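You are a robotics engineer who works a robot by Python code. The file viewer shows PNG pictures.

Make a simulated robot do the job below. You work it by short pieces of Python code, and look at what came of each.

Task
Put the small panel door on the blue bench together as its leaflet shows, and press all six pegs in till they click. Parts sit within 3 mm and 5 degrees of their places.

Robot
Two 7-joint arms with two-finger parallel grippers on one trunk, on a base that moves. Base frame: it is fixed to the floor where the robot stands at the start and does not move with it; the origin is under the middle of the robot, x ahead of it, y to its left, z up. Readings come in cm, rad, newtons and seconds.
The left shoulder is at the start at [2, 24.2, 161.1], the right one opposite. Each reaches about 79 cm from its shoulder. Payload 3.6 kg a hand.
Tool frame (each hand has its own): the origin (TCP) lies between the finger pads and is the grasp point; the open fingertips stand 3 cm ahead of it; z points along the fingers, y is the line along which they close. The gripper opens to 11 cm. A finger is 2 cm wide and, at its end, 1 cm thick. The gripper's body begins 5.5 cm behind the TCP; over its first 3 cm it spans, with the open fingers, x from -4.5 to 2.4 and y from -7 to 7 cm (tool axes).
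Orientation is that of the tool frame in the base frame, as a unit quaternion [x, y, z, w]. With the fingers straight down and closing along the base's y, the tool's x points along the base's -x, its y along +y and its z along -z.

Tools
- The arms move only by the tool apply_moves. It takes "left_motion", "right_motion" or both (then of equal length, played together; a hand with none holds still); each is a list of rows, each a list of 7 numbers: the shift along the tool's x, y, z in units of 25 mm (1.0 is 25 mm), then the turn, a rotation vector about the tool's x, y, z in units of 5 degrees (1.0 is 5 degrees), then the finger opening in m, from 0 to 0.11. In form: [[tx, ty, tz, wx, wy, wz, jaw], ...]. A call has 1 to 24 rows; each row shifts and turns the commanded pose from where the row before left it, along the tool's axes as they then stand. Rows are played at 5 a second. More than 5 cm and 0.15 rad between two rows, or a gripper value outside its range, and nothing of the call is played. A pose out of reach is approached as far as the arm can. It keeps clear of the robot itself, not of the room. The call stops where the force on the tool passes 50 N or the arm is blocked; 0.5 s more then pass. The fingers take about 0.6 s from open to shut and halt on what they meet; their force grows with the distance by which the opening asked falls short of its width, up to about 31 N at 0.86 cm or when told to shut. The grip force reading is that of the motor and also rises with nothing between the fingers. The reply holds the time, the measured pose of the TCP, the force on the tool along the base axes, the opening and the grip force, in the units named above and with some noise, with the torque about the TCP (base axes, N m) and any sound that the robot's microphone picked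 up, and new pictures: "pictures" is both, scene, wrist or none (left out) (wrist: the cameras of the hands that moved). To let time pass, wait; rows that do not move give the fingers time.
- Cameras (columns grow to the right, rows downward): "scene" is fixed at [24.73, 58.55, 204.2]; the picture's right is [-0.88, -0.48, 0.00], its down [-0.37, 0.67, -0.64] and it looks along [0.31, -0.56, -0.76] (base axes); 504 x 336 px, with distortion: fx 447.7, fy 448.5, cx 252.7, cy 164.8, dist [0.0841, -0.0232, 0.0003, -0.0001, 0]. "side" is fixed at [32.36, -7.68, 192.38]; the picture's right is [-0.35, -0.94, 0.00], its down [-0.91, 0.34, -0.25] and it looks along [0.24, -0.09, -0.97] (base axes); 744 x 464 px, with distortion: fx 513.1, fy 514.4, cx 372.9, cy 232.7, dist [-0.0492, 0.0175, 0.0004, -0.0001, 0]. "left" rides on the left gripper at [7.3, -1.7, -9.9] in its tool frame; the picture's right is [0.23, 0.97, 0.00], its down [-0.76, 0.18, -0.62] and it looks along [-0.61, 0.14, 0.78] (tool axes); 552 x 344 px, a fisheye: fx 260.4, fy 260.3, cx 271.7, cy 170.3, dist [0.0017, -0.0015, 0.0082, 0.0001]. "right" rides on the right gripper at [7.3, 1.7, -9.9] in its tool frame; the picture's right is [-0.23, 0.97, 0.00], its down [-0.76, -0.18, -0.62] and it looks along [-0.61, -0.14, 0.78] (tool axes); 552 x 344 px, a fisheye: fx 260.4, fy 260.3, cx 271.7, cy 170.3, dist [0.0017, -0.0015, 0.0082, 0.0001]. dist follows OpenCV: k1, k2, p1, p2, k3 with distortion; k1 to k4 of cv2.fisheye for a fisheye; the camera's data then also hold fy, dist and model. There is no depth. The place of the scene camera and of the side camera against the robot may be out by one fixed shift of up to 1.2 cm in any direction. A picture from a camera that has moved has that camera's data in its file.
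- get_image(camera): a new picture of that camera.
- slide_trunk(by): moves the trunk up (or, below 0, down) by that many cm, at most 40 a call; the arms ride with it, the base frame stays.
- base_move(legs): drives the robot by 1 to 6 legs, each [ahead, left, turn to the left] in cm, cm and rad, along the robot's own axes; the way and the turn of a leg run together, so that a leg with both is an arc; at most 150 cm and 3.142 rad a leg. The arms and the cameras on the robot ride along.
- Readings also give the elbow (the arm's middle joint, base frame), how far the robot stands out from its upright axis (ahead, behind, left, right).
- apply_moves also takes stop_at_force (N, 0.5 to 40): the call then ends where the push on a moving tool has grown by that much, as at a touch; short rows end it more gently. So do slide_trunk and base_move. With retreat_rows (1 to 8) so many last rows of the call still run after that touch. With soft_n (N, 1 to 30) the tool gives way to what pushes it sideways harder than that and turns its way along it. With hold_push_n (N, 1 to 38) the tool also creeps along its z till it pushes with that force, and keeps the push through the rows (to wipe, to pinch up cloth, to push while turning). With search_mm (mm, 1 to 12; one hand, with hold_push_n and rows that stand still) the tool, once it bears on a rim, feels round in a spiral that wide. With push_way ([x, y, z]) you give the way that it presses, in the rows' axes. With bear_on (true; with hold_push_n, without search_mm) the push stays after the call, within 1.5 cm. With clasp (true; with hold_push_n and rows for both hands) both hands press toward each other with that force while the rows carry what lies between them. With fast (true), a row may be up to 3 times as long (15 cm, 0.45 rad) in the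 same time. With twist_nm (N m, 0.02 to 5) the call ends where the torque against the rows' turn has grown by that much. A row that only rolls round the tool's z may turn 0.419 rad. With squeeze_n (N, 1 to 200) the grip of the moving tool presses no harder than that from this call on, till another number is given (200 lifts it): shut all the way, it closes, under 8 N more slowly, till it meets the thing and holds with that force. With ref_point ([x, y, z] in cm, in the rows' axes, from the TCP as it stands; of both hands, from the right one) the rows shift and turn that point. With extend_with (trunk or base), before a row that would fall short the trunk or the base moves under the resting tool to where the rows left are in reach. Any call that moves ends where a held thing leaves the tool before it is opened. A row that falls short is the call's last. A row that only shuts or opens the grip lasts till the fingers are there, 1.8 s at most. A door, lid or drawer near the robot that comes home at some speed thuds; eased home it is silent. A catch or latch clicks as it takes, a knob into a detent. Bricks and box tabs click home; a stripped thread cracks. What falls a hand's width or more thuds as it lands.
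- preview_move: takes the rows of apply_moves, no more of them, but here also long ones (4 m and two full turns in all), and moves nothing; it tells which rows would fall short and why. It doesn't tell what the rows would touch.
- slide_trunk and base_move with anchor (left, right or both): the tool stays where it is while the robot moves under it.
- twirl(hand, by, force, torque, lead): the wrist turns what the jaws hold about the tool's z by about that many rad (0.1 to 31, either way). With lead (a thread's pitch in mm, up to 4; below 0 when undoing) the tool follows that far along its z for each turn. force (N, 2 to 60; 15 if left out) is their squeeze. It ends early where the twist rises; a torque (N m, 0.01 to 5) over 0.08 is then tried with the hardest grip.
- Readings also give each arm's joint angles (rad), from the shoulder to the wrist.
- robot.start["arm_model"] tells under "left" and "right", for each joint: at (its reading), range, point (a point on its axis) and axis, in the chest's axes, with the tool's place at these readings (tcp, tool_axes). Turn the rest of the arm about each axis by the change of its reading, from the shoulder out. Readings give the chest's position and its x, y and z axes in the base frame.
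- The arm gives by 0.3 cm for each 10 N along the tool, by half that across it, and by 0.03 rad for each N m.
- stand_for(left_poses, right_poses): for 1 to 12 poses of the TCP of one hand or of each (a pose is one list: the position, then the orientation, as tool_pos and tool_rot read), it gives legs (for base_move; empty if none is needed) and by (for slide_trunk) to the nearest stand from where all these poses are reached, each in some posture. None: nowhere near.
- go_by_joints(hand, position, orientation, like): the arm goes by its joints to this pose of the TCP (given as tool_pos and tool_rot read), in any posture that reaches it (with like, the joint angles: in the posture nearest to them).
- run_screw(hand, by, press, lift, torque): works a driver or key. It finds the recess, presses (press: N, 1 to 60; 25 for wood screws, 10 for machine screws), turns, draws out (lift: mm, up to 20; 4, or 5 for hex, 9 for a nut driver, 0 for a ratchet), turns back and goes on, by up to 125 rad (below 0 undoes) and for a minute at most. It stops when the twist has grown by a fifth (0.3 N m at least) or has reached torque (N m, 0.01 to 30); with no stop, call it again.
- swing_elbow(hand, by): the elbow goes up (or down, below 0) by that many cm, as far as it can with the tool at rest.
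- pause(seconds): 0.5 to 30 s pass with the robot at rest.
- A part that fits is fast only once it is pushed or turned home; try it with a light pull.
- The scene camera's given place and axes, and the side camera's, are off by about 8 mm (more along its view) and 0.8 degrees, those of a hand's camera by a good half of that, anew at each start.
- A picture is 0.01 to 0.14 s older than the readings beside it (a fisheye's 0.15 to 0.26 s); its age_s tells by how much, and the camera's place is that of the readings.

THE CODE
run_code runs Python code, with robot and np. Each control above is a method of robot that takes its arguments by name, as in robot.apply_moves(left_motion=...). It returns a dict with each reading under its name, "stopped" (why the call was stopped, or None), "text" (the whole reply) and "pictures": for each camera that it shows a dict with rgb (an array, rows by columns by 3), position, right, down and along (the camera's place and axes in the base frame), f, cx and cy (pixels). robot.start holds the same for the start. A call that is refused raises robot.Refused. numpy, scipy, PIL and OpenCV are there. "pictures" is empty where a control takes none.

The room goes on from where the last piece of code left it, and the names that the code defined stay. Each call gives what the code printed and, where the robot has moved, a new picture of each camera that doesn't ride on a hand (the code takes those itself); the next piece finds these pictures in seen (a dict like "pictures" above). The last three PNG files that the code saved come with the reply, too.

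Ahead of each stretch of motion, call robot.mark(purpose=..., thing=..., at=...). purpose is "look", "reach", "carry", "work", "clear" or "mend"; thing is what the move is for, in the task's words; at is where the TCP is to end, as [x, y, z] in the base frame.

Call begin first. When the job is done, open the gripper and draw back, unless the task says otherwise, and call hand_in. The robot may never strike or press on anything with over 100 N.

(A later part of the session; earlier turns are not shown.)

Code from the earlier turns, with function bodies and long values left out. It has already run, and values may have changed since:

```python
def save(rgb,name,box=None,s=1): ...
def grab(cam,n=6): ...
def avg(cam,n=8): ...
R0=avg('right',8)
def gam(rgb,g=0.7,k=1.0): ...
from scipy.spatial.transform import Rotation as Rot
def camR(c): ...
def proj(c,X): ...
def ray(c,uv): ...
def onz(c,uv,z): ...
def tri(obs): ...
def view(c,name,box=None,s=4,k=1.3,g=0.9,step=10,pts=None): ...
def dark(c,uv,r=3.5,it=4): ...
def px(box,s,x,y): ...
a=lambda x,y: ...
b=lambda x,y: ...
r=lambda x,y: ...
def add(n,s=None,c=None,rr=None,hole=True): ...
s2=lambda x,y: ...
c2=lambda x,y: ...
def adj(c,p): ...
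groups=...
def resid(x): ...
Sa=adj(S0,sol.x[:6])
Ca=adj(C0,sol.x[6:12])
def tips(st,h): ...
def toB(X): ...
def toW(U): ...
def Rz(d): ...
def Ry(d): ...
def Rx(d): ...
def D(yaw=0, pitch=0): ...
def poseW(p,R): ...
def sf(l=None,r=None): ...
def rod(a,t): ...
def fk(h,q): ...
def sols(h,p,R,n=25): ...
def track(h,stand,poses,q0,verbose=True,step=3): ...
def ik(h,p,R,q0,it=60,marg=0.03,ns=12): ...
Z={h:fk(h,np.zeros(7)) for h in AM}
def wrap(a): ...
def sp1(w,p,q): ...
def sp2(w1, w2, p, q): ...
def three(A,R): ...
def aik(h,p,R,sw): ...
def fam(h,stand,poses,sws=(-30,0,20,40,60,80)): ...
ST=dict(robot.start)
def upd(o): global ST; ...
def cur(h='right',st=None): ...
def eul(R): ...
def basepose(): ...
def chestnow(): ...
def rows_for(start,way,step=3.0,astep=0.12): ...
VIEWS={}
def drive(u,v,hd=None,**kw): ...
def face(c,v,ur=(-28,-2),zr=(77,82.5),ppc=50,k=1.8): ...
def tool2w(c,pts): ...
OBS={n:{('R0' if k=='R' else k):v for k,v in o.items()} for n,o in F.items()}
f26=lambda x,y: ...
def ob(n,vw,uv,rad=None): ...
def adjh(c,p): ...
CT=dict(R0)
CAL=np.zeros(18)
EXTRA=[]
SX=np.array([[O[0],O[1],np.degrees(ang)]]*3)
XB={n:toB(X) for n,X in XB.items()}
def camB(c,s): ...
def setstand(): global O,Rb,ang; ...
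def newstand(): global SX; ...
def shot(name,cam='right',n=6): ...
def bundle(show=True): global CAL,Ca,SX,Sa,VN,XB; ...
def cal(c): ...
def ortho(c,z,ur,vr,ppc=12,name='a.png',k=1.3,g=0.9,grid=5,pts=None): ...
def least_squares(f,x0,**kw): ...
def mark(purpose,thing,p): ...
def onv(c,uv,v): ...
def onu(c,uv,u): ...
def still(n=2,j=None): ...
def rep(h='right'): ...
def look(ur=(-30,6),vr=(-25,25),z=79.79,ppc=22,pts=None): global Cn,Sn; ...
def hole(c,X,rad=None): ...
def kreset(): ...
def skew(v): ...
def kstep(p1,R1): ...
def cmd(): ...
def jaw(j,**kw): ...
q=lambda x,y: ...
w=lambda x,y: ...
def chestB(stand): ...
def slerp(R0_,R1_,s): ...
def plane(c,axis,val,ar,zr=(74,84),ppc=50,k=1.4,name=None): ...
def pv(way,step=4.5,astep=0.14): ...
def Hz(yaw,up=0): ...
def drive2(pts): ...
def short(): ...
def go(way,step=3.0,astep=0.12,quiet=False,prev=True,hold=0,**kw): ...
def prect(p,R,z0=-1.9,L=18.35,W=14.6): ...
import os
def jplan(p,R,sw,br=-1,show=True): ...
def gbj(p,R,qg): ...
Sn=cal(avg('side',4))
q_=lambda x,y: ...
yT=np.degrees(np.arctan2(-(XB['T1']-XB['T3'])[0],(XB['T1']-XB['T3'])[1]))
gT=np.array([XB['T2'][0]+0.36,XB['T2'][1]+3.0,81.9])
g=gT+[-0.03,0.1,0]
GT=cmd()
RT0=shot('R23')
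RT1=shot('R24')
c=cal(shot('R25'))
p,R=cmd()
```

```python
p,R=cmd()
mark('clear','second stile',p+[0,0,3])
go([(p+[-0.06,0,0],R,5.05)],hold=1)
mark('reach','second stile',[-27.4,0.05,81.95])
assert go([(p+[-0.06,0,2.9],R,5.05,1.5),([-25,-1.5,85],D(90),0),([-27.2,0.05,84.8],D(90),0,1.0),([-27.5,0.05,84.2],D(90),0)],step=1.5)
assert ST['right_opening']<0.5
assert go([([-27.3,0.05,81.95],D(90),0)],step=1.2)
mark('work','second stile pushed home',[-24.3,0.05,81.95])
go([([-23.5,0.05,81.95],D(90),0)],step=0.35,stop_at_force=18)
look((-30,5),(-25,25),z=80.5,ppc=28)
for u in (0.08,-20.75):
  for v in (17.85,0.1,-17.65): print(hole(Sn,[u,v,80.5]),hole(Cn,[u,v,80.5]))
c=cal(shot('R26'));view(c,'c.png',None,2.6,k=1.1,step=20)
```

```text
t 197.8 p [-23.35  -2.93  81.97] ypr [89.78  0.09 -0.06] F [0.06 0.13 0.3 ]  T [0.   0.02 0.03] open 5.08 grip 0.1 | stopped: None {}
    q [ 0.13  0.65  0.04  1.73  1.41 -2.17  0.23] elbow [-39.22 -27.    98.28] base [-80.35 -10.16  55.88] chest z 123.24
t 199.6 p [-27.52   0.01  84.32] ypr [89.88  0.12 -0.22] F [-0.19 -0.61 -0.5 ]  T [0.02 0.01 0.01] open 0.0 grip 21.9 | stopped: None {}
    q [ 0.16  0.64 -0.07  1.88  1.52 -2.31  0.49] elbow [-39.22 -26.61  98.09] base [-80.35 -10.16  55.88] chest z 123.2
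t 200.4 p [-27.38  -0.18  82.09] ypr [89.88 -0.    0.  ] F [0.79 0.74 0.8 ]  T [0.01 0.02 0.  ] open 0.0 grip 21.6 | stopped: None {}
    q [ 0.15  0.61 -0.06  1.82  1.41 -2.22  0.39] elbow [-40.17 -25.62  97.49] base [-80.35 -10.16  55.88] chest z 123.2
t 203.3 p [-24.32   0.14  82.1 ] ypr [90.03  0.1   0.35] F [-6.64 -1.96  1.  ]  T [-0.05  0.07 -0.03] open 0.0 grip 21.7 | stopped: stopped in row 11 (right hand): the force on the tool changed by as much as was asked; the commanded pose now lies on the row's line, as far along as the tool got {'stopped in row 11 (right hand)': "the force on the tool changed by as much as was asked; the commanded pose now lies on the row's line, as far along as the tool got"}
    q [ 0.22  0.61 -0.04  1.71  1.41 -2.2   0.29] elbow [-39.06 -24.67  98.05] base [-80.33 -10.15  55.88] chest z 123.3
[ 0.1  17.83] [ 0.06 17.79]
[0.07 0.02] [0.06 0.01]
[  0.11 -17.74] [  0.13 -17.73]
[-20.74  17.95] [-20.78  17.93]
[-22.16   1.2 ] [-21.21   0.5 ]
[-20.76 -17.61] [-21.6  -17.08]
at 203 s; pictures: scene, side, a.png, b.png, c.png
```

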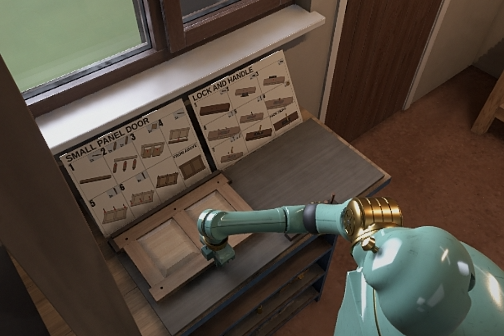

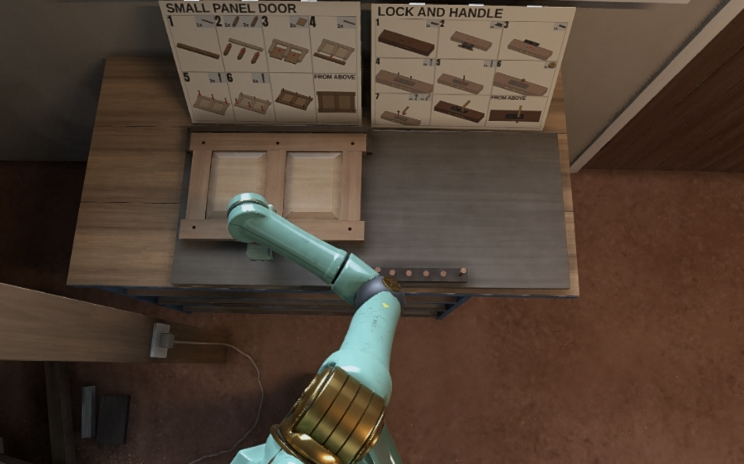

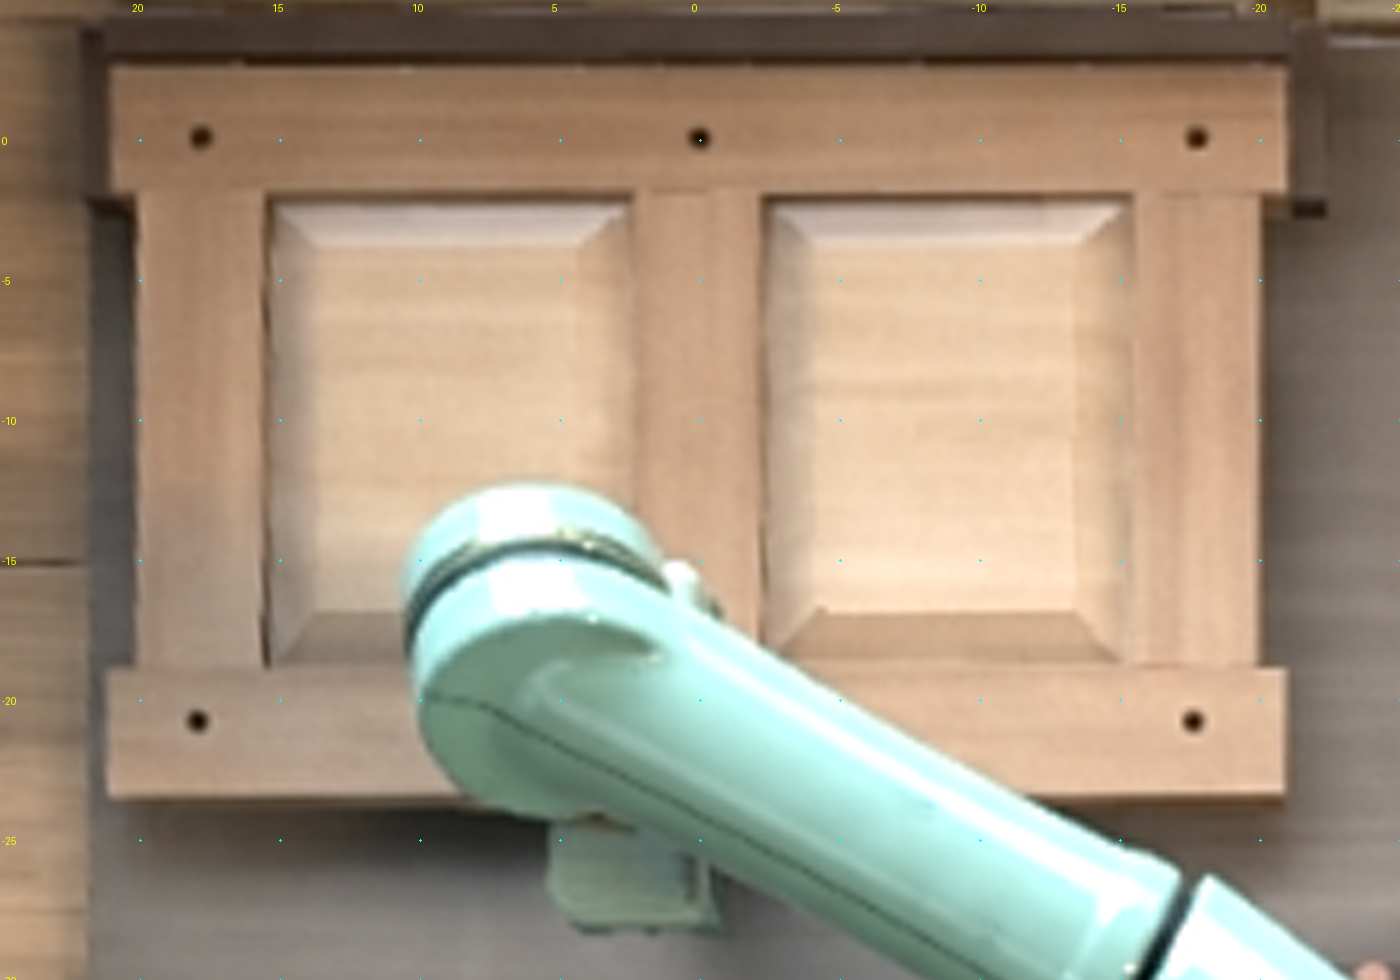

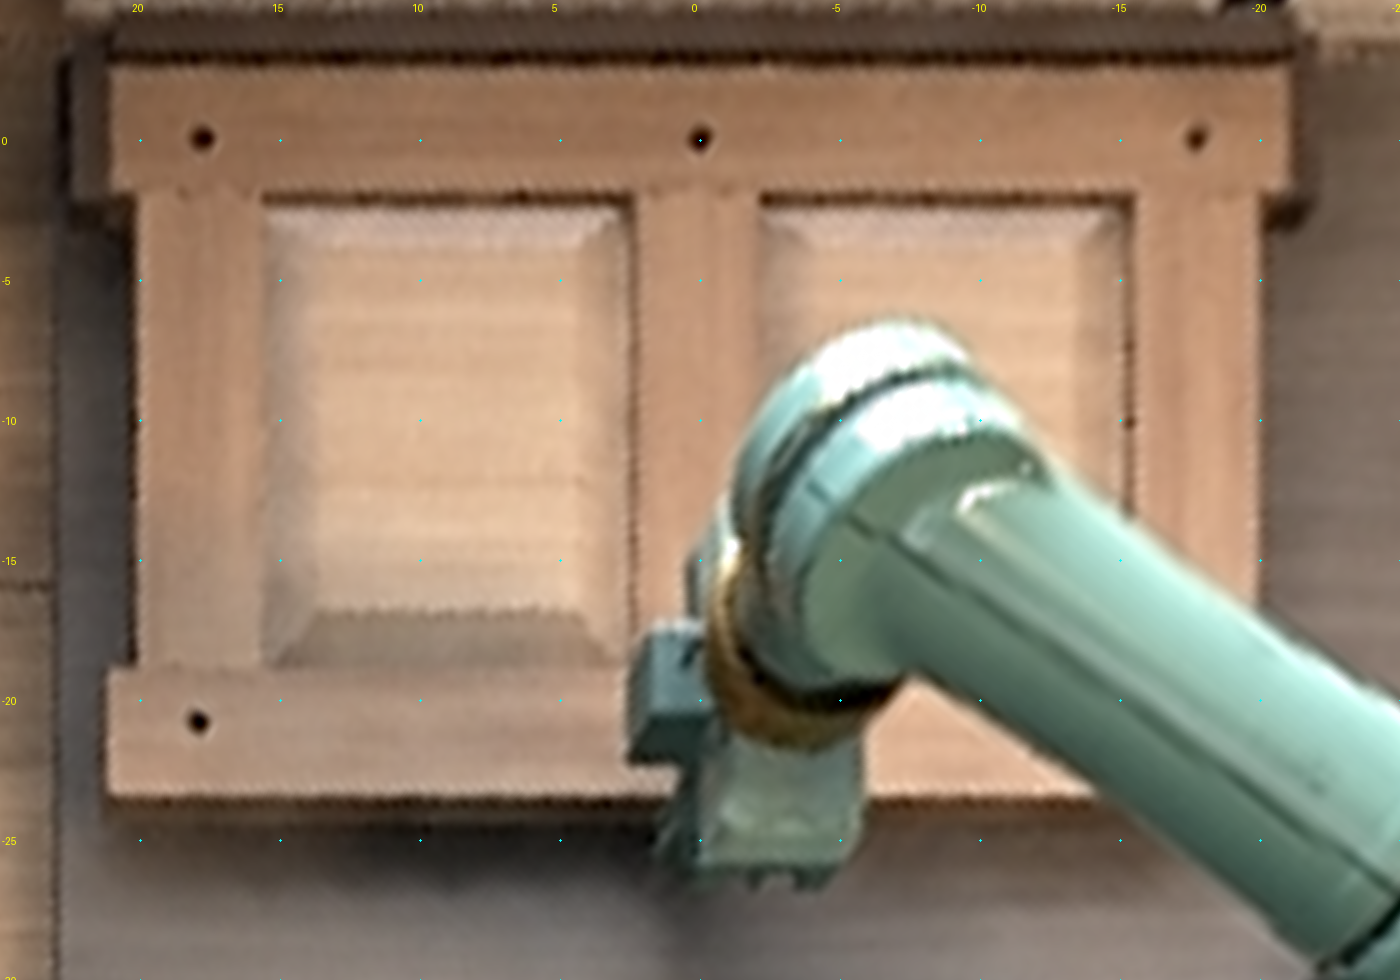

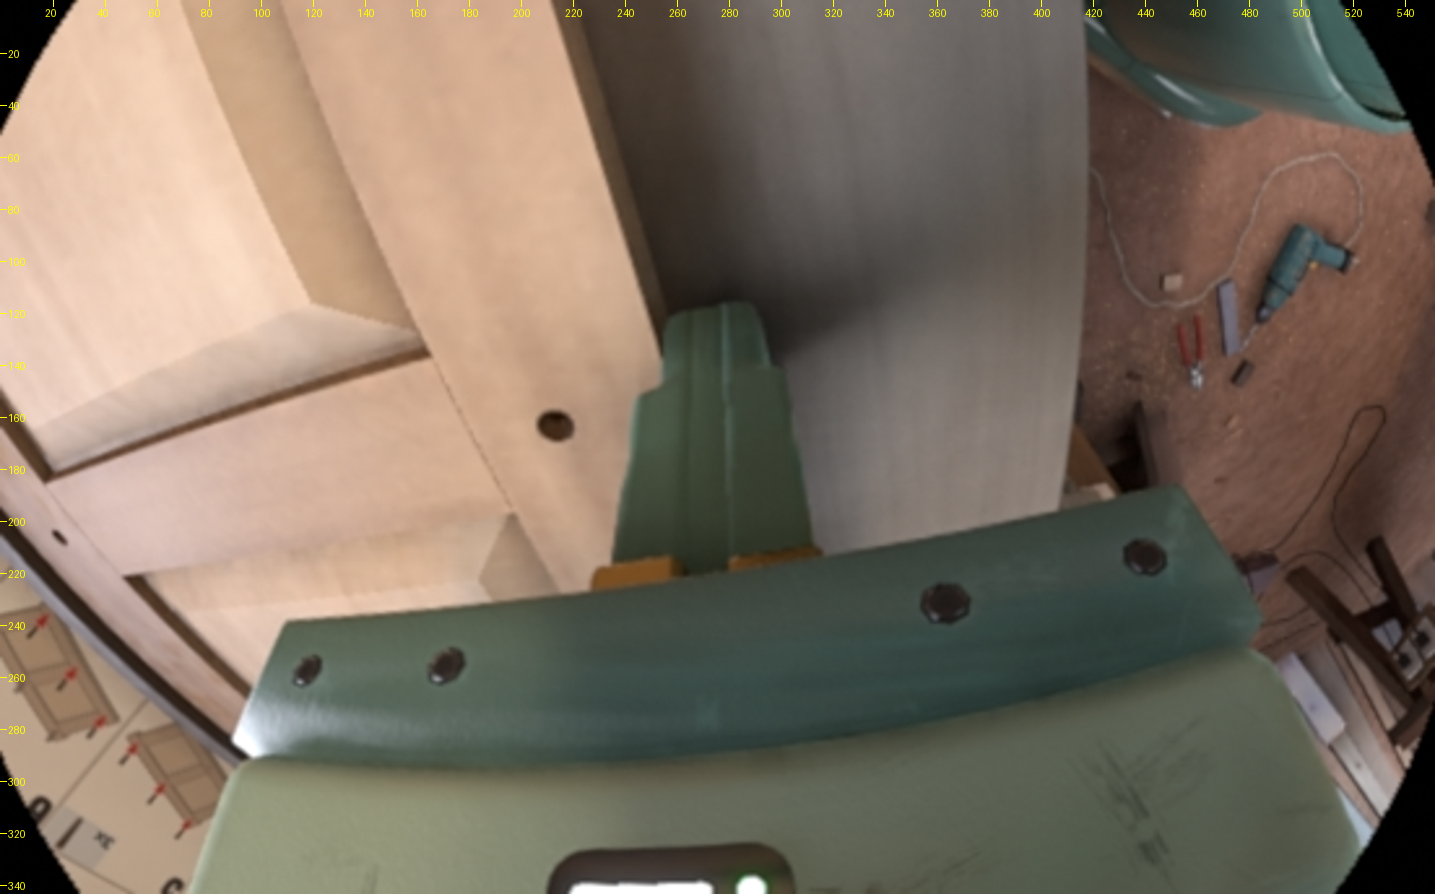

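```python
def synth(n,s,c_,z):
    OBS[n]={'S':proj(Sa,list(s)+[z])[0],'C':proj(Ca,list(c_)+[z])[0]};XB[n]=np.array(list(s)+[z])
synth('N_1',(-20.79,17.86),(-20.775,17.87),79.82);synth('N_2',(-20.775,0.115),(-20.73,0.13),79.82);synth('N_3',(-20.76,-17.73),(-20.77,-17.72),79.82)
synth('S2b',(0.075,0.025),(0.065,0.01),80.49)
ob('N_3','R21',f26(1114,309),10);ob('N_2','R21',f26(371,451),8.5);ob('N_1','R21',f26(57,527),5)
def auto(n,vw,rad,dz=0.3):
    uv=proj(cal(VIEWS[vw]),XB[n]+[0,0,dz])[0];ob(n,vw,uv,rad);print(n,vw,uv,OBS[n][vw])
# binary centroid for large holes
_dark=dark
def dark(c,uv,r=3.5,it=4):
    if r<7: return _dark(c,uv,r,it)
    g=c['rgb'].astype(float)[...,0];u,v=_dark(c,uv,r,it)
    for _ in range(it):
        x0,y0=int(round(u)),int(round(v));R=int(np.ceil(r))+1
        yy,xx=np.mgrid[y0-R:y0+R+1,x0-R:x0+R+1];p=g[y0-R:y0+R+1,x0-R:x0+R+1];d=np.hypot(xx-u,yy-v)
        bg=np.median(p[(d>r-0.8)&(d<r+0.7)]);w=np.clip((0.88*bg-p)/(0.2*bg),0,1)*(d<r)
        u,v=(w*xx).sum()/w.sum(),(w*yy).sum()/w.sum()
    return np.array([u,v])
ob('N_3','R21',f26(1114,309),10);ob('N_2','R21',f26(371,451),8.5)
auto('N_2','R18',10);auto('N_1','R18',8.5)
ob('T2','R22',f26(723,437),8.5);ob('T2','R23',(282,196.5),9.5);ob('S2b','R26',f26(60,538),4.5);ob('S2b','R25',f26(104,590),4.5)
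ob('N_2','R8',f26(275,621),4);ob('N_1','R8',f26(66,631),3)
groups[0]+=['N_1','N_2','N_3'];groups[1]+=['S2b']
EXTRA.append(lambda XD,sx:(XD['S2'][2]-80.85)/0.1)
old=(CAL.copy(),SX.copy(),dict(XB))
bundle(['S1','S2','S3','T2','N_1','N_2','N_3','S2b']+['p%d'%i for i in range(1,7)])
view(VIEWS['R24'],'a.png',(0,30,110,200),7,k=1.1)
```

```text
N_2 R18 [432.37 125.93] [430.24 120.47]
N_1 R18 [141.14 179.66] [142.67 174.48]
cost 42.07898429280884 197
[[-0.36  0.66 -0.23  0.46 -0.18 -0.24]
 [ 0.34 -0.04 -0.28 -0.06  0.39  0.1 ]
 [-0.23 -0.01 -0.03  0.19 -0.16  0.04]]
[[ 87.94  -3.15 -21.6 ]
 [ 88.    -3.25 -21.53]
 [ 88.11  -2.2  -20.78]
 [ 88.02  -3.05 -21.59]]
{'R0': array([ 0.01,  0.01, -0.02,  0.  ,  0.05,  0.03]), 'R1': array([-0.01, -0.01, -0.  , -0.01,  0.01, -0.02]), 'R18': array([-0.01,  0.08,  0.04,  0.05,  0.01, -0.05]), 'R2': array([-0.  ,  0.  , -0.  ,  0.01,  0.02,  0.01]), 'R21': array([ 0.07, -0.07, -0.05, -0.05, -0.05, -0.02]), 'R22': array([ 0.,  0., -0.,  0., -0., -0.]), 'R23': array([ 0.  ,  0.02, -0.02,  0.01, -0.01, -0.  ]), 'R25': array([ 0.01, -0.02,  0.03, -0.01, -0.04, -0.03]), 'R26': array([-0.03, -0.01, -0.07,  0.  ,  0.1 , -0.02]), 'R3': array([ 0.  , -0.  ,  0.02,  0.03, -0.01, -0.03]), 'R4': array([ 0.04, -0.  ,  0.07, -0.05, -0.06,  0.04]), 'R8': array([-0.08,  0.01,  0.05,  0.03,  0.06,  0.05])}
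T2 [  1.2  -45.38  80.68] {'S': [0.0, 0.0], 'C': [-0.1, -0.0], 'R0': [-0.0, -0.0], 'R22': [-0.0, -0.0], 'R23': [-0.0, -0.0]}
S1 [ 0.01 17.7  80.67] {'S': [-0.0, 0.0], 'C': [-0.0, -0.0]}
S2 [ 0.    0.   80.68] {'S': [-0.1, 0.0], 'C': [0.1, 0.0], 'R3': [0.0, 0.0], 'R4': [-0.0, 0.1]}
S3 [  0.01 -17.75  80.67] {'S': [-0.0, 0.0], 'C': [0.0, -0.1]}
p1 [-30.89 -23.92  85.83] {'S': [0.1, -0.0], 'C': [-0.1, 0.2]}
p2 [-31.36 -27.09  85.83] {'S': [0.0, 0.0], 'C': [-0.1, 0.0]}
p3 [-30.98 -30.56  85.82] {'S': [0.1, 0.1], 'C': [-0.2, -0.2], 'R0': [0.2, -0.1]}
p4 [-31.4  -34.36  85.83] {'S': [-0.0, 0.1], 'C': [-0.1, -0.0], 'R0': [-0.2, 0.1]}
p5 [-31.54 -37.7   85.83] {'S': [0.1, 0.1], 'C': [-0.1, 0.0], 'R0': [0.1, 0.2]}
p6 [-30.91 -42.04  85.82] {'S': [-0.0, 0.0], 'C': [-0.0, -0.2], 'R0': [0.2, -0.2]}
N_1 [-20.73  17.83  79.94] {'S': [0.0, 0.0], 'C': [0.0, -0.0], 'R21': [-0.0, 0.1], 'R18': [-0.1, -0.0], 'R8': [0.0, -0.1]}
N_2 [-20.7    0.15  79.95] {'S': [-0.0, -0.1], 'C': [0.0, 0.1], 'R21': [0.0, -0.3], 'R18': [-0.0, 0.1], 'R8': [0.1, 0.3]}
N_3 [-20.7  -17.68  79.94] {'S': [0.0, -0.0], 'C': [-0.0, -0.0], 'R21': [0.0, 0.0]}
S2b [ 0.07  0.03 80.69] {'S': [-0.0, 0.0], 'C': [-0.1, -0.0], 'R26': [0.1, -0.1], 'R25': [-0.1, 0.0]}
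at 203 s; pictures: a.png
```

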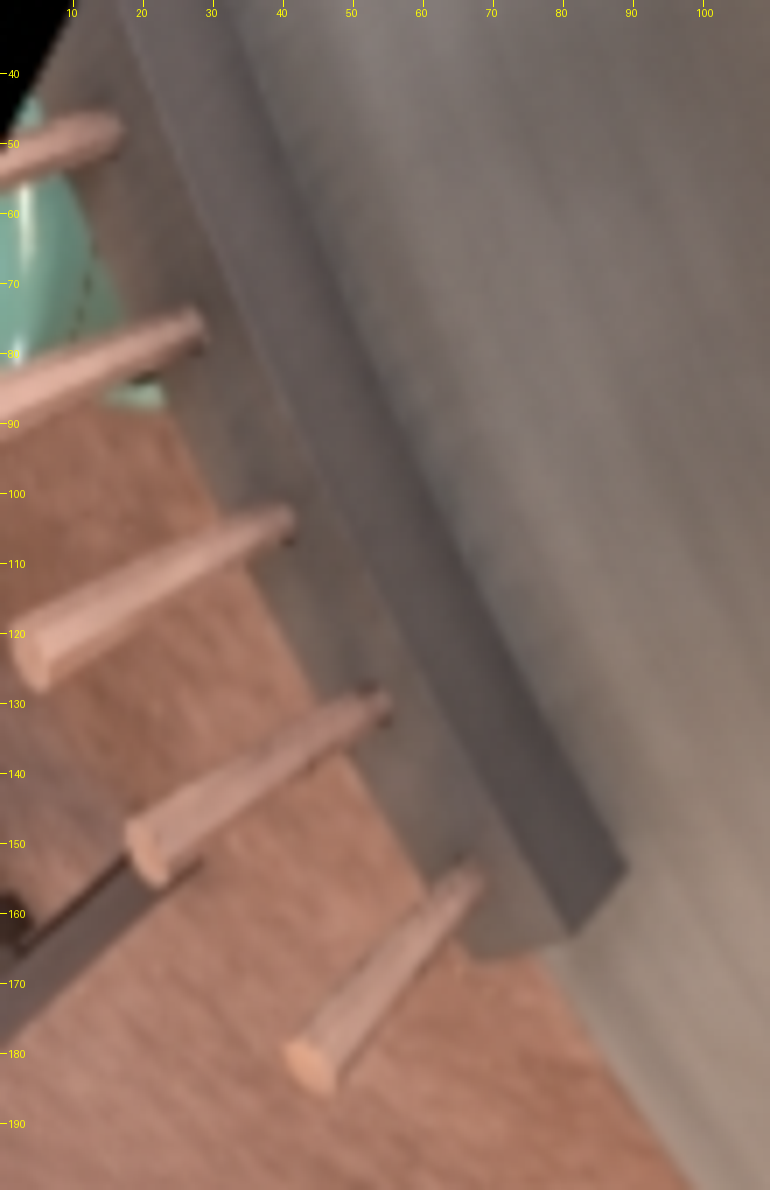

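```python
kreset()
c24=cal(VIEWS['R24']);R0c=cal(R0);t7=lambda x,y:px((0,30),7,x,y)
bo={1:[(Ca,b(503,889)),(cal(VIEWS['R21']),f26(1263,598))],2:[(Ca,b(561,847)),(c24,t7(108,129)),(cal(VIEWS['R21']),f26(1335,570))],3:[(Ca,b(620,805)),(c24,t7(193,327)),(R0c,r(1070,299)),(cal(VIEWS['R21']),f26(1399,545))],4:[(Ca,b(676,765)),(c24,t7(283,520)),(R0c,r(972,279))],5:[(Ca,b(731,724)),(c24,t7(376,706)),(R0c,r(870,262))],6:[(Ca,b(784,684)),(c24,t7(470,878)),(R0c,r(764,247))]}
PB={}
for i,o in bo.items():
    X,res=tri(o);PB[i]=X;d=XB['p%d'%i]-X;print(i,X,res,'lean',np.degrees(np.arctan2(d[:2],d[2])))
print('tops in R24',[np.round(proj(c24,XB[n])[0]-t7(*xy),1) for n,xy in (('p4',(30,655)),('p5',(146,855)),('p6',(311,1068)))])
def frange(stand,poses):
    c,Rc=chestB(stand);out=[]
    for p,R in poses:
        pc=Rc.T@(np.array(p,float)-c);Rr=Rc.T@R
        ok=[s for s in range(0,101,5) if any(x[0][5]<0 and x[0][1]<1.57 and x[1]>0.08 and x[0][1]>-0.05 for x in aik('right',pc,Rr,s))]
        out.append('d%.0f[%s]'%(np.linalg.norm(pc-19*Rr[:,2]-Z['right'][2][1]),'%d-%d'%(ok[0],ok[-1]) if ok else '--'))
    return ' '.join(out)
for stn in [(-67,-9.5,56,123.2),(-70,-9.5,56,123.2),(-65,-9,45,123.2),(-68,-9,45,123.2)]:
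  for yaw,t in ((90,20),(90,30),(45,25),(45,35)):
    R_=D(yaw,t)
    print(stn,yaw,t,frange(stn,[(np.array(p_)-1.3*R_[:,2],R_) for p_ in([-31,-42,85.6],[-31.4,-34.4,85.6],[-31.4,-34.4,89],[-15,-25,90],[0,17.8,85.6],[0,17.8,89],[0,-17.7,89])]))
```

```text
1 [-30.85 -24.07  80.75] [array([ 0.1, -0.2]), array([-0.7,  0.1])] lean [-0.51  1.7 ]
2 [-30.84 -27.66  80.6 ] [array([-0., -0.]), array([-0.4,  0.4]), array([-0.3, -0.6])] lean [-5.64  6.23]
3 [-30.86 -31.27  80.62] [array([-0.3,  0. ]), array([-0.9,  0.4]), array([-0.7, -0.2]), array([-0.2, -0.2])] lean [-1.37  7.69]
4 [-30.89 -34.89  80.55] [array([-0.3,  0. ]), array([-0.7,  0.1]), array([-0.7, -0.3])] lean [-5.54  5.77]
5 [-30.89 -38.52  80.62] [array([-0.3,  0. ]), array([-0.7, -0.1]), array([-0.8, -0.3])] lean [-7.12  8.95]
6 [-30.87 -42.11  80.7 ] [array([-0.3, -0. ]), array([-0.5, -0.1]), array([-0.7, -0.3])] lean [-0.52  0.79]
tops in R24 [array([0.3, 1.1]), array([-1.4, -1. ]), array([-1.6, -0.9])]
(-67, -9.5, 56, 123.2) 90 20 d38[--] d32[--] d30[--] d35[30-75] d55[0-100] d54[0-100] d47[5-90]
(-67, -9.5, 56, 123.2) 90 30 d41[70-75] d35[--] d34[--] d37[25-75] d54[0-100] d53[0-100] d48[0-95]
(-67, -9.5, 56, 123.2) 45 25 d36[--] d30[--] d28[--] d30[5-70] d52[0-100] d50[0-100] d41[0-85]
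(-67, -9.5, 56, 123.2) 45 35 d39[--] d32[--] d30[--] d30[20-70] d49[0-100] d48[0-100] d40[0-85]
(-70, -9.5, 56, 123.2) 90 20 d39[35-75] d33[65-75] d32[65-70] d37[25-75] d58[0-100] d57[0-100] d49[0-95]
(-70, -9.5, 56, 123.2) 90 30 d42[40-75] d36[65-75] d35[65-70] d39[20-75] d57[0-100] d56[0-100] d50[0-100]
(-70, -9.5, 56, 123.2) 45 25 d37[--] d31[--] d29[--] d32[0-75] d54[0-100] d53[0-100] d44[0-90]
(-70, -9.5, 56, 123.2) 45 35 d39[--] d33[--] d31[--] d32[0-75] d52[0-100] d50[0-100] d43[0-90]
(-65, -9, 45, 123.2) 90 20 d35[40-75] d29[60-70] d27[55-70] d33[25-80] d58[0-100] d57[0-100] d46[0-100]
(-65, -9, 45, 123.2) 90 30 d38[40-75] d33[60-75] d31[55-70] d35[20-80] d56[0-100] d55[0-100] d47[0-100]
(-65, -9, 45, 123.2) 45 25 d33[--] d27[--] d25[--] d28[0-75] d54[0-100] d53[0-100] d41[0-100]
(-65, -9, 45, 123.2) 45 35 d35[--] d30[--] d27[--] d29[10-75] d52[0-100] d50[0-100] d40[0-100]
(-68, -9, 45, 123.2) 90 20 d36[35-75] d31[40-75] d29[35-70] d36[25-85] d60[0-100] d59[0-100] d49[0-100]
(-68, -9, 45, 123.2) 90 30 d39[40-75] d34[35-75] d32[35-70] d38[20-85] d59[0-100] d58[0-100] d50[0-100]
(-68, -9, 45, 123.2) 45 25 d34[70-75] d28[75-75] d26[--] d31[0-80] d56[0-100] d55[0-100] d44[0-100]
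(-68, -9, 45, 123.2) 45 35 d36[--] d30[--] d28[--] d31[0-80] d54[0-100] d53[0-100] d42[0-100]
at 203 s; pictures: none, as the robot has not moved
```

```python
TILT=22;RPEG=Rx(TILT)@D(90);DZ=0.12;ZS=80.8
def pegpose(i):
    top=XB['p%d'%i];ax=top-PB[i];ax/=np.linalg.norm(ax)
    w_=np.cross([0,0,1],ax);Rp=Rot.from_rotvec(w_/max(np.linalg.norm(w_),1e-9)*np.arcsin(np.linalg.norm(w_))).as_matrix()
    R=Rp@RPEG;top=top+[0,0,DZ]
    return top-0.2*ax-1.3*R[:,2],R,ax,top
def cone_pts(top,ax,L=7.3,r0=0.66,r1=0.3):
    e1=np.cross(ax,[1,0,0]);e1/=np.linalg.norm(e1);e2=np.cross(ax,e1);t=np.linspace(0,2*np.pi,8,endpoint=False)[:,None]
    ring=np.cos(t)*e1+np.sin(t)*e2
    return np.r_[top+r0*ring,top-L*ax+r1*ring]
g,Rg,ax,top=pegpose(1)
p,R=cmd()
mark('reach','first peg',g)
go([(p+[-0.9,0,0.8],R,0),([-26.5,-4,87],Rx(4)@D(90),2.8),(g+3.6*ax+[0.3,3,0],Rg,2.8),(g+2.7*ax,Rg,2.8)],step=3.5,hold=1)
c=cal(shot('R27'));view(c,'a.png',(170,20,400,230),4.5,k=1.1,step=20,pts=proj(c,cone_pts(top,ax,5.2,r1=0.4)))
```

```text
t 205.9 p [-30.68 -24.52  89.6 ] ypr [90.4  20.15 -0.96] F [-0.3   0.21 -0.1 ]  T [-0.02 -0.01  0.03] open 2.81 grip 0.1 | stopped: None {}
    q [-0.63  0.32  1.04  2.2   1.85 -2.1  -0.35] elbow [-57.09 -41.09 100.58] base [-80.41 -10.4   56.08] chest z 123.23
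at 206 s; pictures: scene, side, a.png
```

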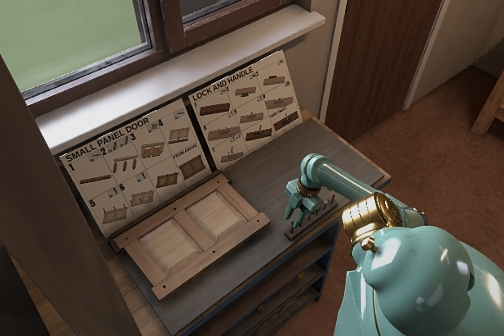

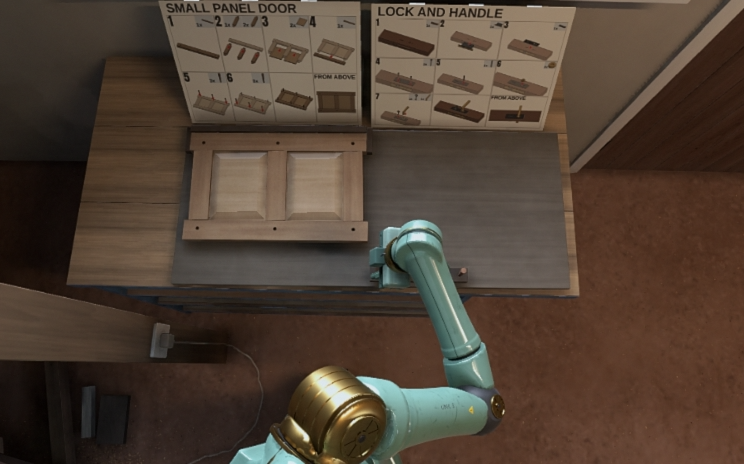

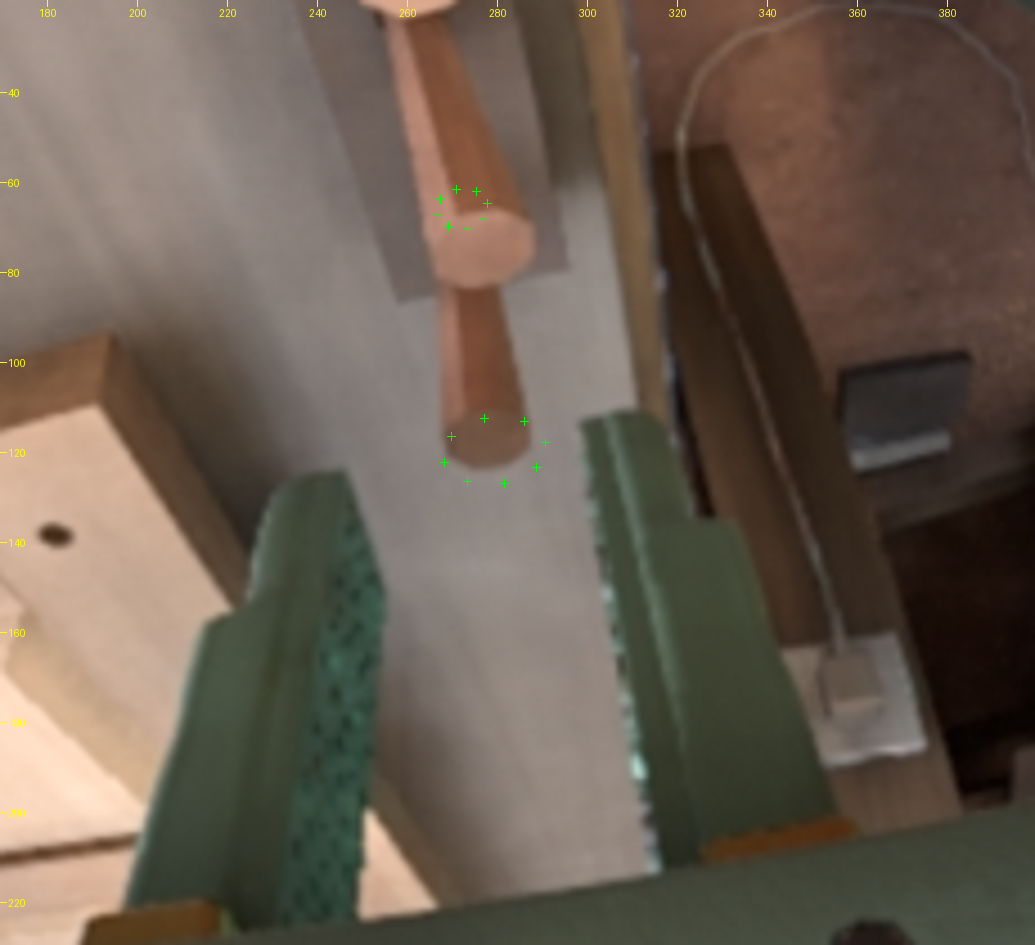

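```python
DZ=-0.05
Sn=cal(avg('side',8));Cn=cal(avg('scene',8))
HOLES={}
for nm,u,v in [('FL',0.08,17.8),('FM',0.08,0),('FR',0.08,-17.7),('NL',-20.7,17.9),('NM',-20.7,0.15),('NR',-20.7,-17.6)]:
    h1,h2=hole(Sn,[u,v,80.68]),hole(Cn,[u,v,80.68]);HOLES[nm]=(h1+h2)/2;print(nm,h1,h2)
g,Rg,ax,top=pegpose(1)
assert go([(g,Rg,2.8)],step=1.0)
jaw(0)
p,R=cmd();TOPT=R.T@(top-p);AXT=R.T@ax;print(TOPT,AXT)
mark('carry','first peg',[0.07,17.3,89.8])
go([(g+3.0*ax,Rg,0,0.8),(g+5.5*ax+[0.7,1,0],RPEG,0)],hold=1)
def toolcam(c):
    d=adjh(CT,CAL[12:18]);d['rgb']=c['rgb'];return d
ct=toolcam(shot('R28'));view(ct,'a.png',(200,20,360,220),5,k=1.2,step=10,pts=proj(ct,cone_pts(TOPT,AXT,7.25,0.58,0.28)))
Cn=cal(avg('scene',6));p,R=cmd();uv=proj(Cn,p)[0].astype(int)
view(Cn,'b.png',(uv[0]-30,uv[1]-20,uv[0]+30,uv[1]+35),16,pts=proj(Cn,[p+R@(TOPT-7.25*AXT)]))
```

```text
FL [ 0.12 17.74] [ 0.13 17.72]
FM [0.09 0.  ] [0.07 0.  ]
FR [  0.14 -17.75] [  0.18 -17.76]
NL [-20.85  17.12] [-20.89  17.11]
NM [-20.85  -0.6 ] [-20.92  -0.6 ]
NR [-20.83 -18.32] [-20.85 -18.32]
t 206.8 p [-30.77 -24.26  86.57] ypr [90.39 20.06 -0.9 ] F [-0.03  0.63 -0.1 ]  T [0.01 0.02 0.  ] open 2.81 grip 0.1 | stopped: None {}
    q [-0.57  0.26  1.    2.14  1.75 -2.07 -0.44] elbow [-58.16 -39.41  99.24] base [-80.41 -10.41  56.08] chest z 123.23
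t 207.4 p [-31.01 -24.33  86.63] ypr [90.33 20.   -0.56] F [-2.95 -0.42 -0.2 ] mean [-1.38  0.19  0.38] T [-0.05  0.18  0.02] open 1.01 grip 31.4 | stopped: None {}
    q [-0.57  0.27  1.    2.14  1.75 -2.07 -0.43] elbow [-57.93 -39.77  99.3 ] base [-80.41 -10.4   56.08] chest z 123.24
[-0.06  0.06  1.  ] [-0.37 -0.   -0.93]
t 208.9 p [-30.36 -23.15  92.54] ypr [90.03 21.93 -0.14] F [0.11 0.26 0.3 ]  T [-0.01 -0.02 -0.01] open 1.01 grip 30.8 | stopped: None {}
    q [-0.67  0.4   1.07  2.24  1.96 -2.09 -0.24] elbow [-55.49 -42.71 102.22] base [-80.41 -10.4   56.08] chest z 123.28
at 209 s; pictures: scene, side, a.png, b.png
```

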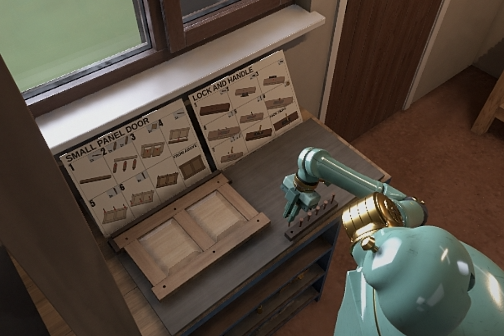

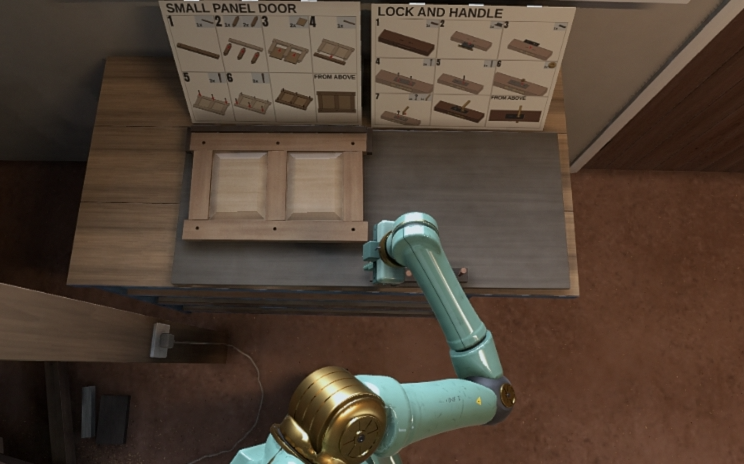

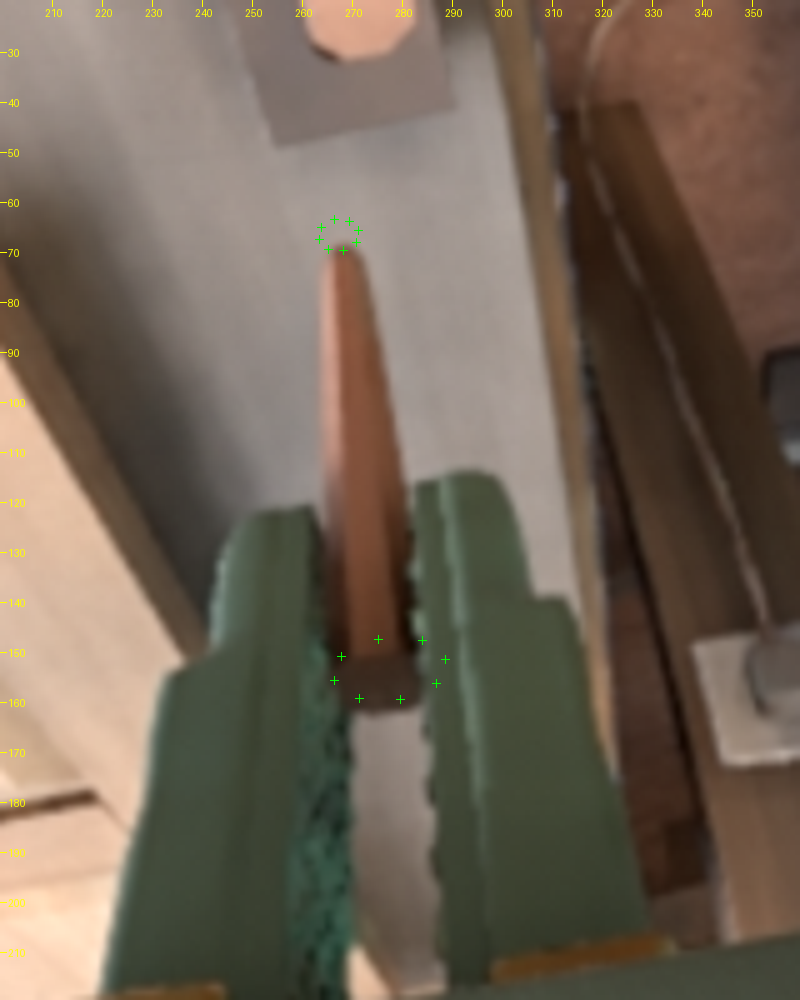

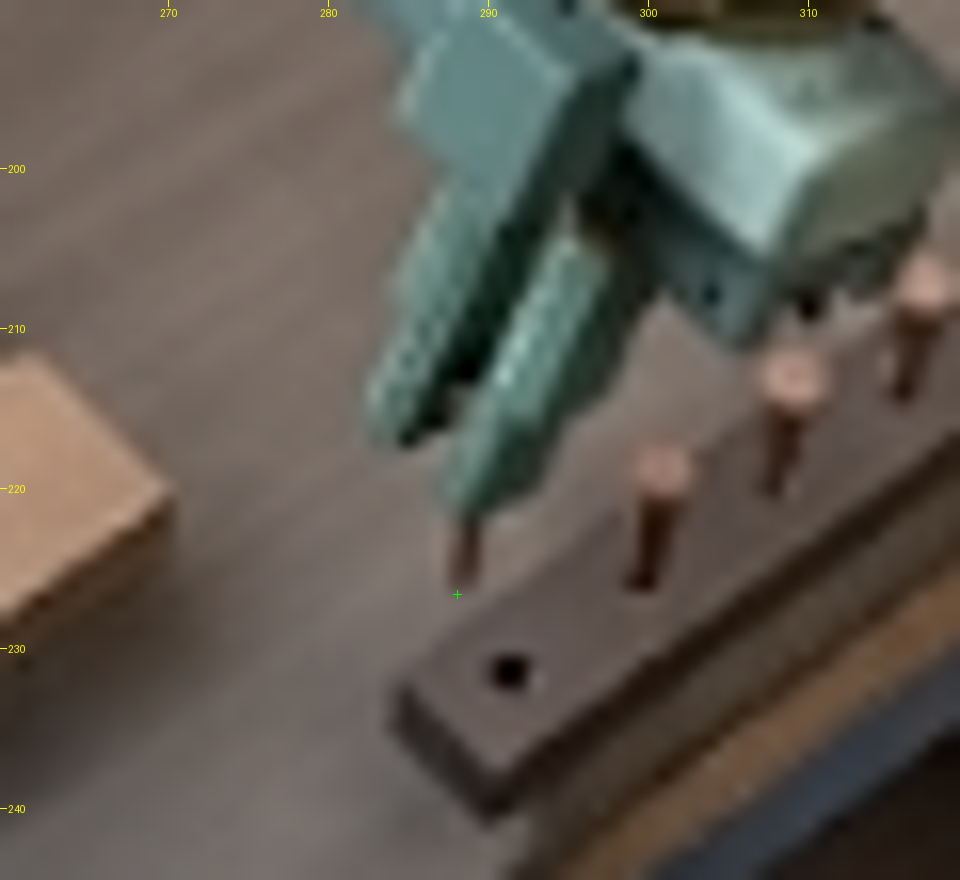

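```python
c28=cal(VIEWS['R28']);X,res=tri([(c28,np.array([267.7,70.8])),(Cn,np.array([288.3,225.2]))]);p,R=cmd()
print('tip',X,res,'tool',R.T@(X-p),'model',TOPT-7*AXT)
d=ray(ct,[275,156])[0];print('top on y=0..',[ct['position']+d*((x-ct['position'][0])/d[0]) for x in(-0.2,-0.06,0.1)])
print('rack hole',hole(Cn,[-30.87,-24.07,80.55]))
look((-30,5),(-25,25),z=80.68,ppc=28);os.remove('b.png')
```

```text
tip [-30.3  -22.86  84.86] [array([-0.1,  0.1]), array([0., 0.])] tool [2.51 0.01 7.11] model [2.55 0.08 7.5 ]
top on y=0.. [array([-0.2 , -0.1 ,  1.03]), array([-0.06, -0.07,  0.82]), array([ 0.1 , -0.03,  0.59])]
rack hole [-30.81 -24.09]
at 209 s; pictures: a.png
```

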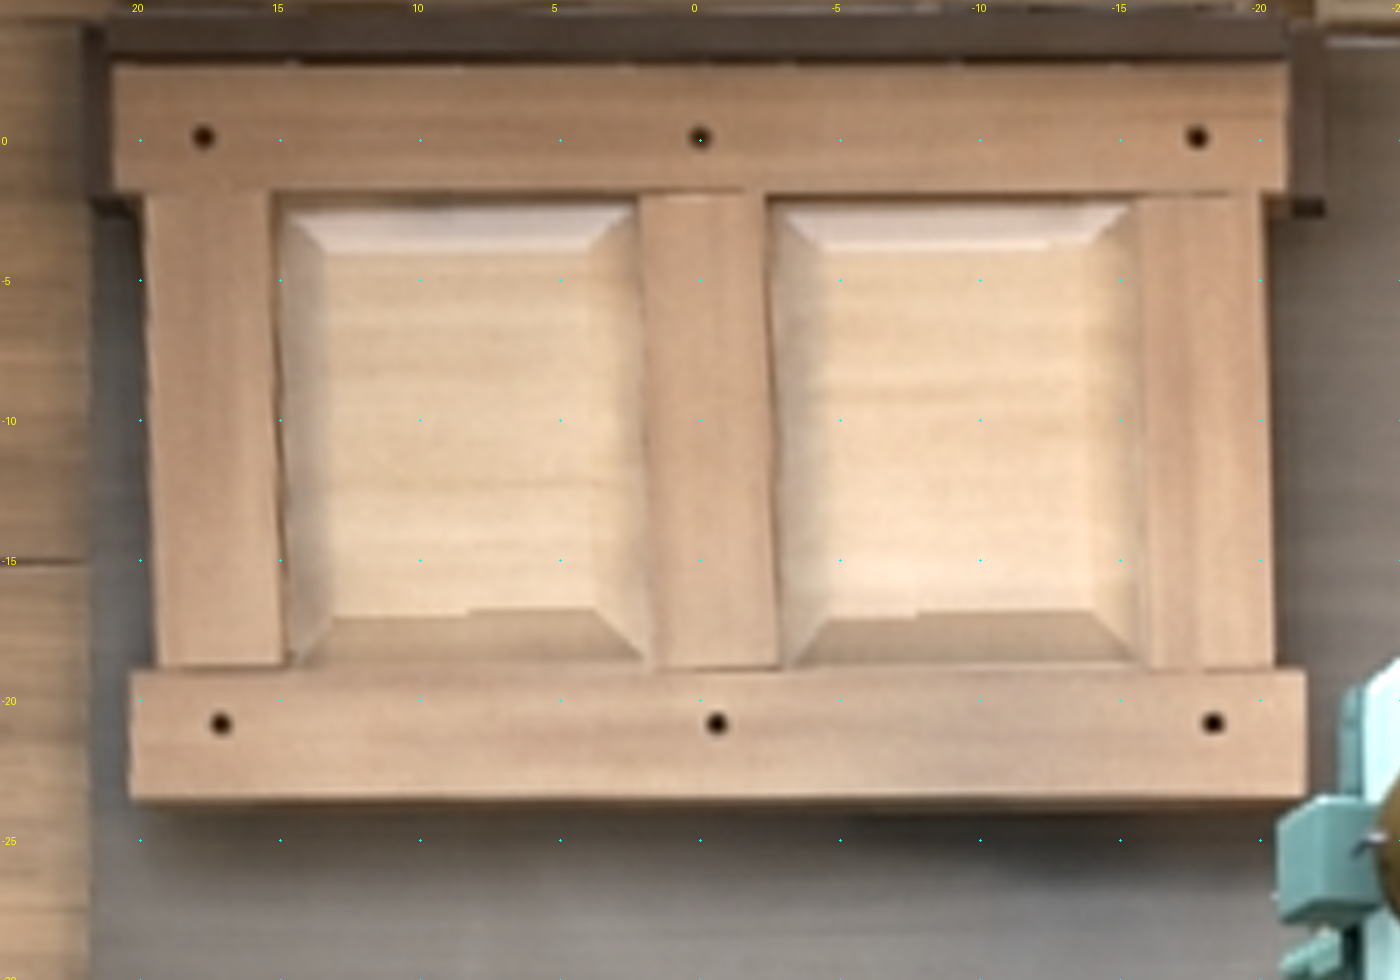

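```python
TIPT=np.array([2.51,0.01,7.11])
def tcp_for(tip,R): return np.array(tip,float)-R@TIPT
e=tcp_for([-30.84,-24.08,79.25],RPEG)
mark('mend','first peg back into its rack',e)
assert go([(tcp_for([-30.84,-24.08,81.3],RPEG),RPEG,0)],step=1.4,hold=1)
c=cal(shot('R29'));p,R=cmd()
view(c,'a.png',(200,20,360,180),6,k=1.2,step=10,pts=proj(c,[p+R@TIPT,np.r_[(p+R@TIPT)[:2],80.55]]))
print(p+R@TIPT,hole(c,[-30.84,-24.08,80.55],7))
```

```text
t 209.9 p [-30.93 -24.36  88.94] ypr [90.01 22.   -0.04] F [ 0.43 -0.26  0.3 ]  T [-0.01 -0.02  0.  ] open 1.01 grip 30.6 | stopped: None {}
    q [-0.61  0.29  1.04  2.17  1.86 -2.1  -0.38] elbow [-57.58 -40.71 100.16] base [-80.41 -10.41  56.08] chest z 123.24
code72:18: RuntimeWarning: invalid value encountered in scalar divide
  u,v=(w*xx).sum()/w.sum(),(w*yy).sum()/w.sum()
[-30.88 -24.06  81.34] [nan nan]
at 210 s; pictures: scene, side, a.png
```

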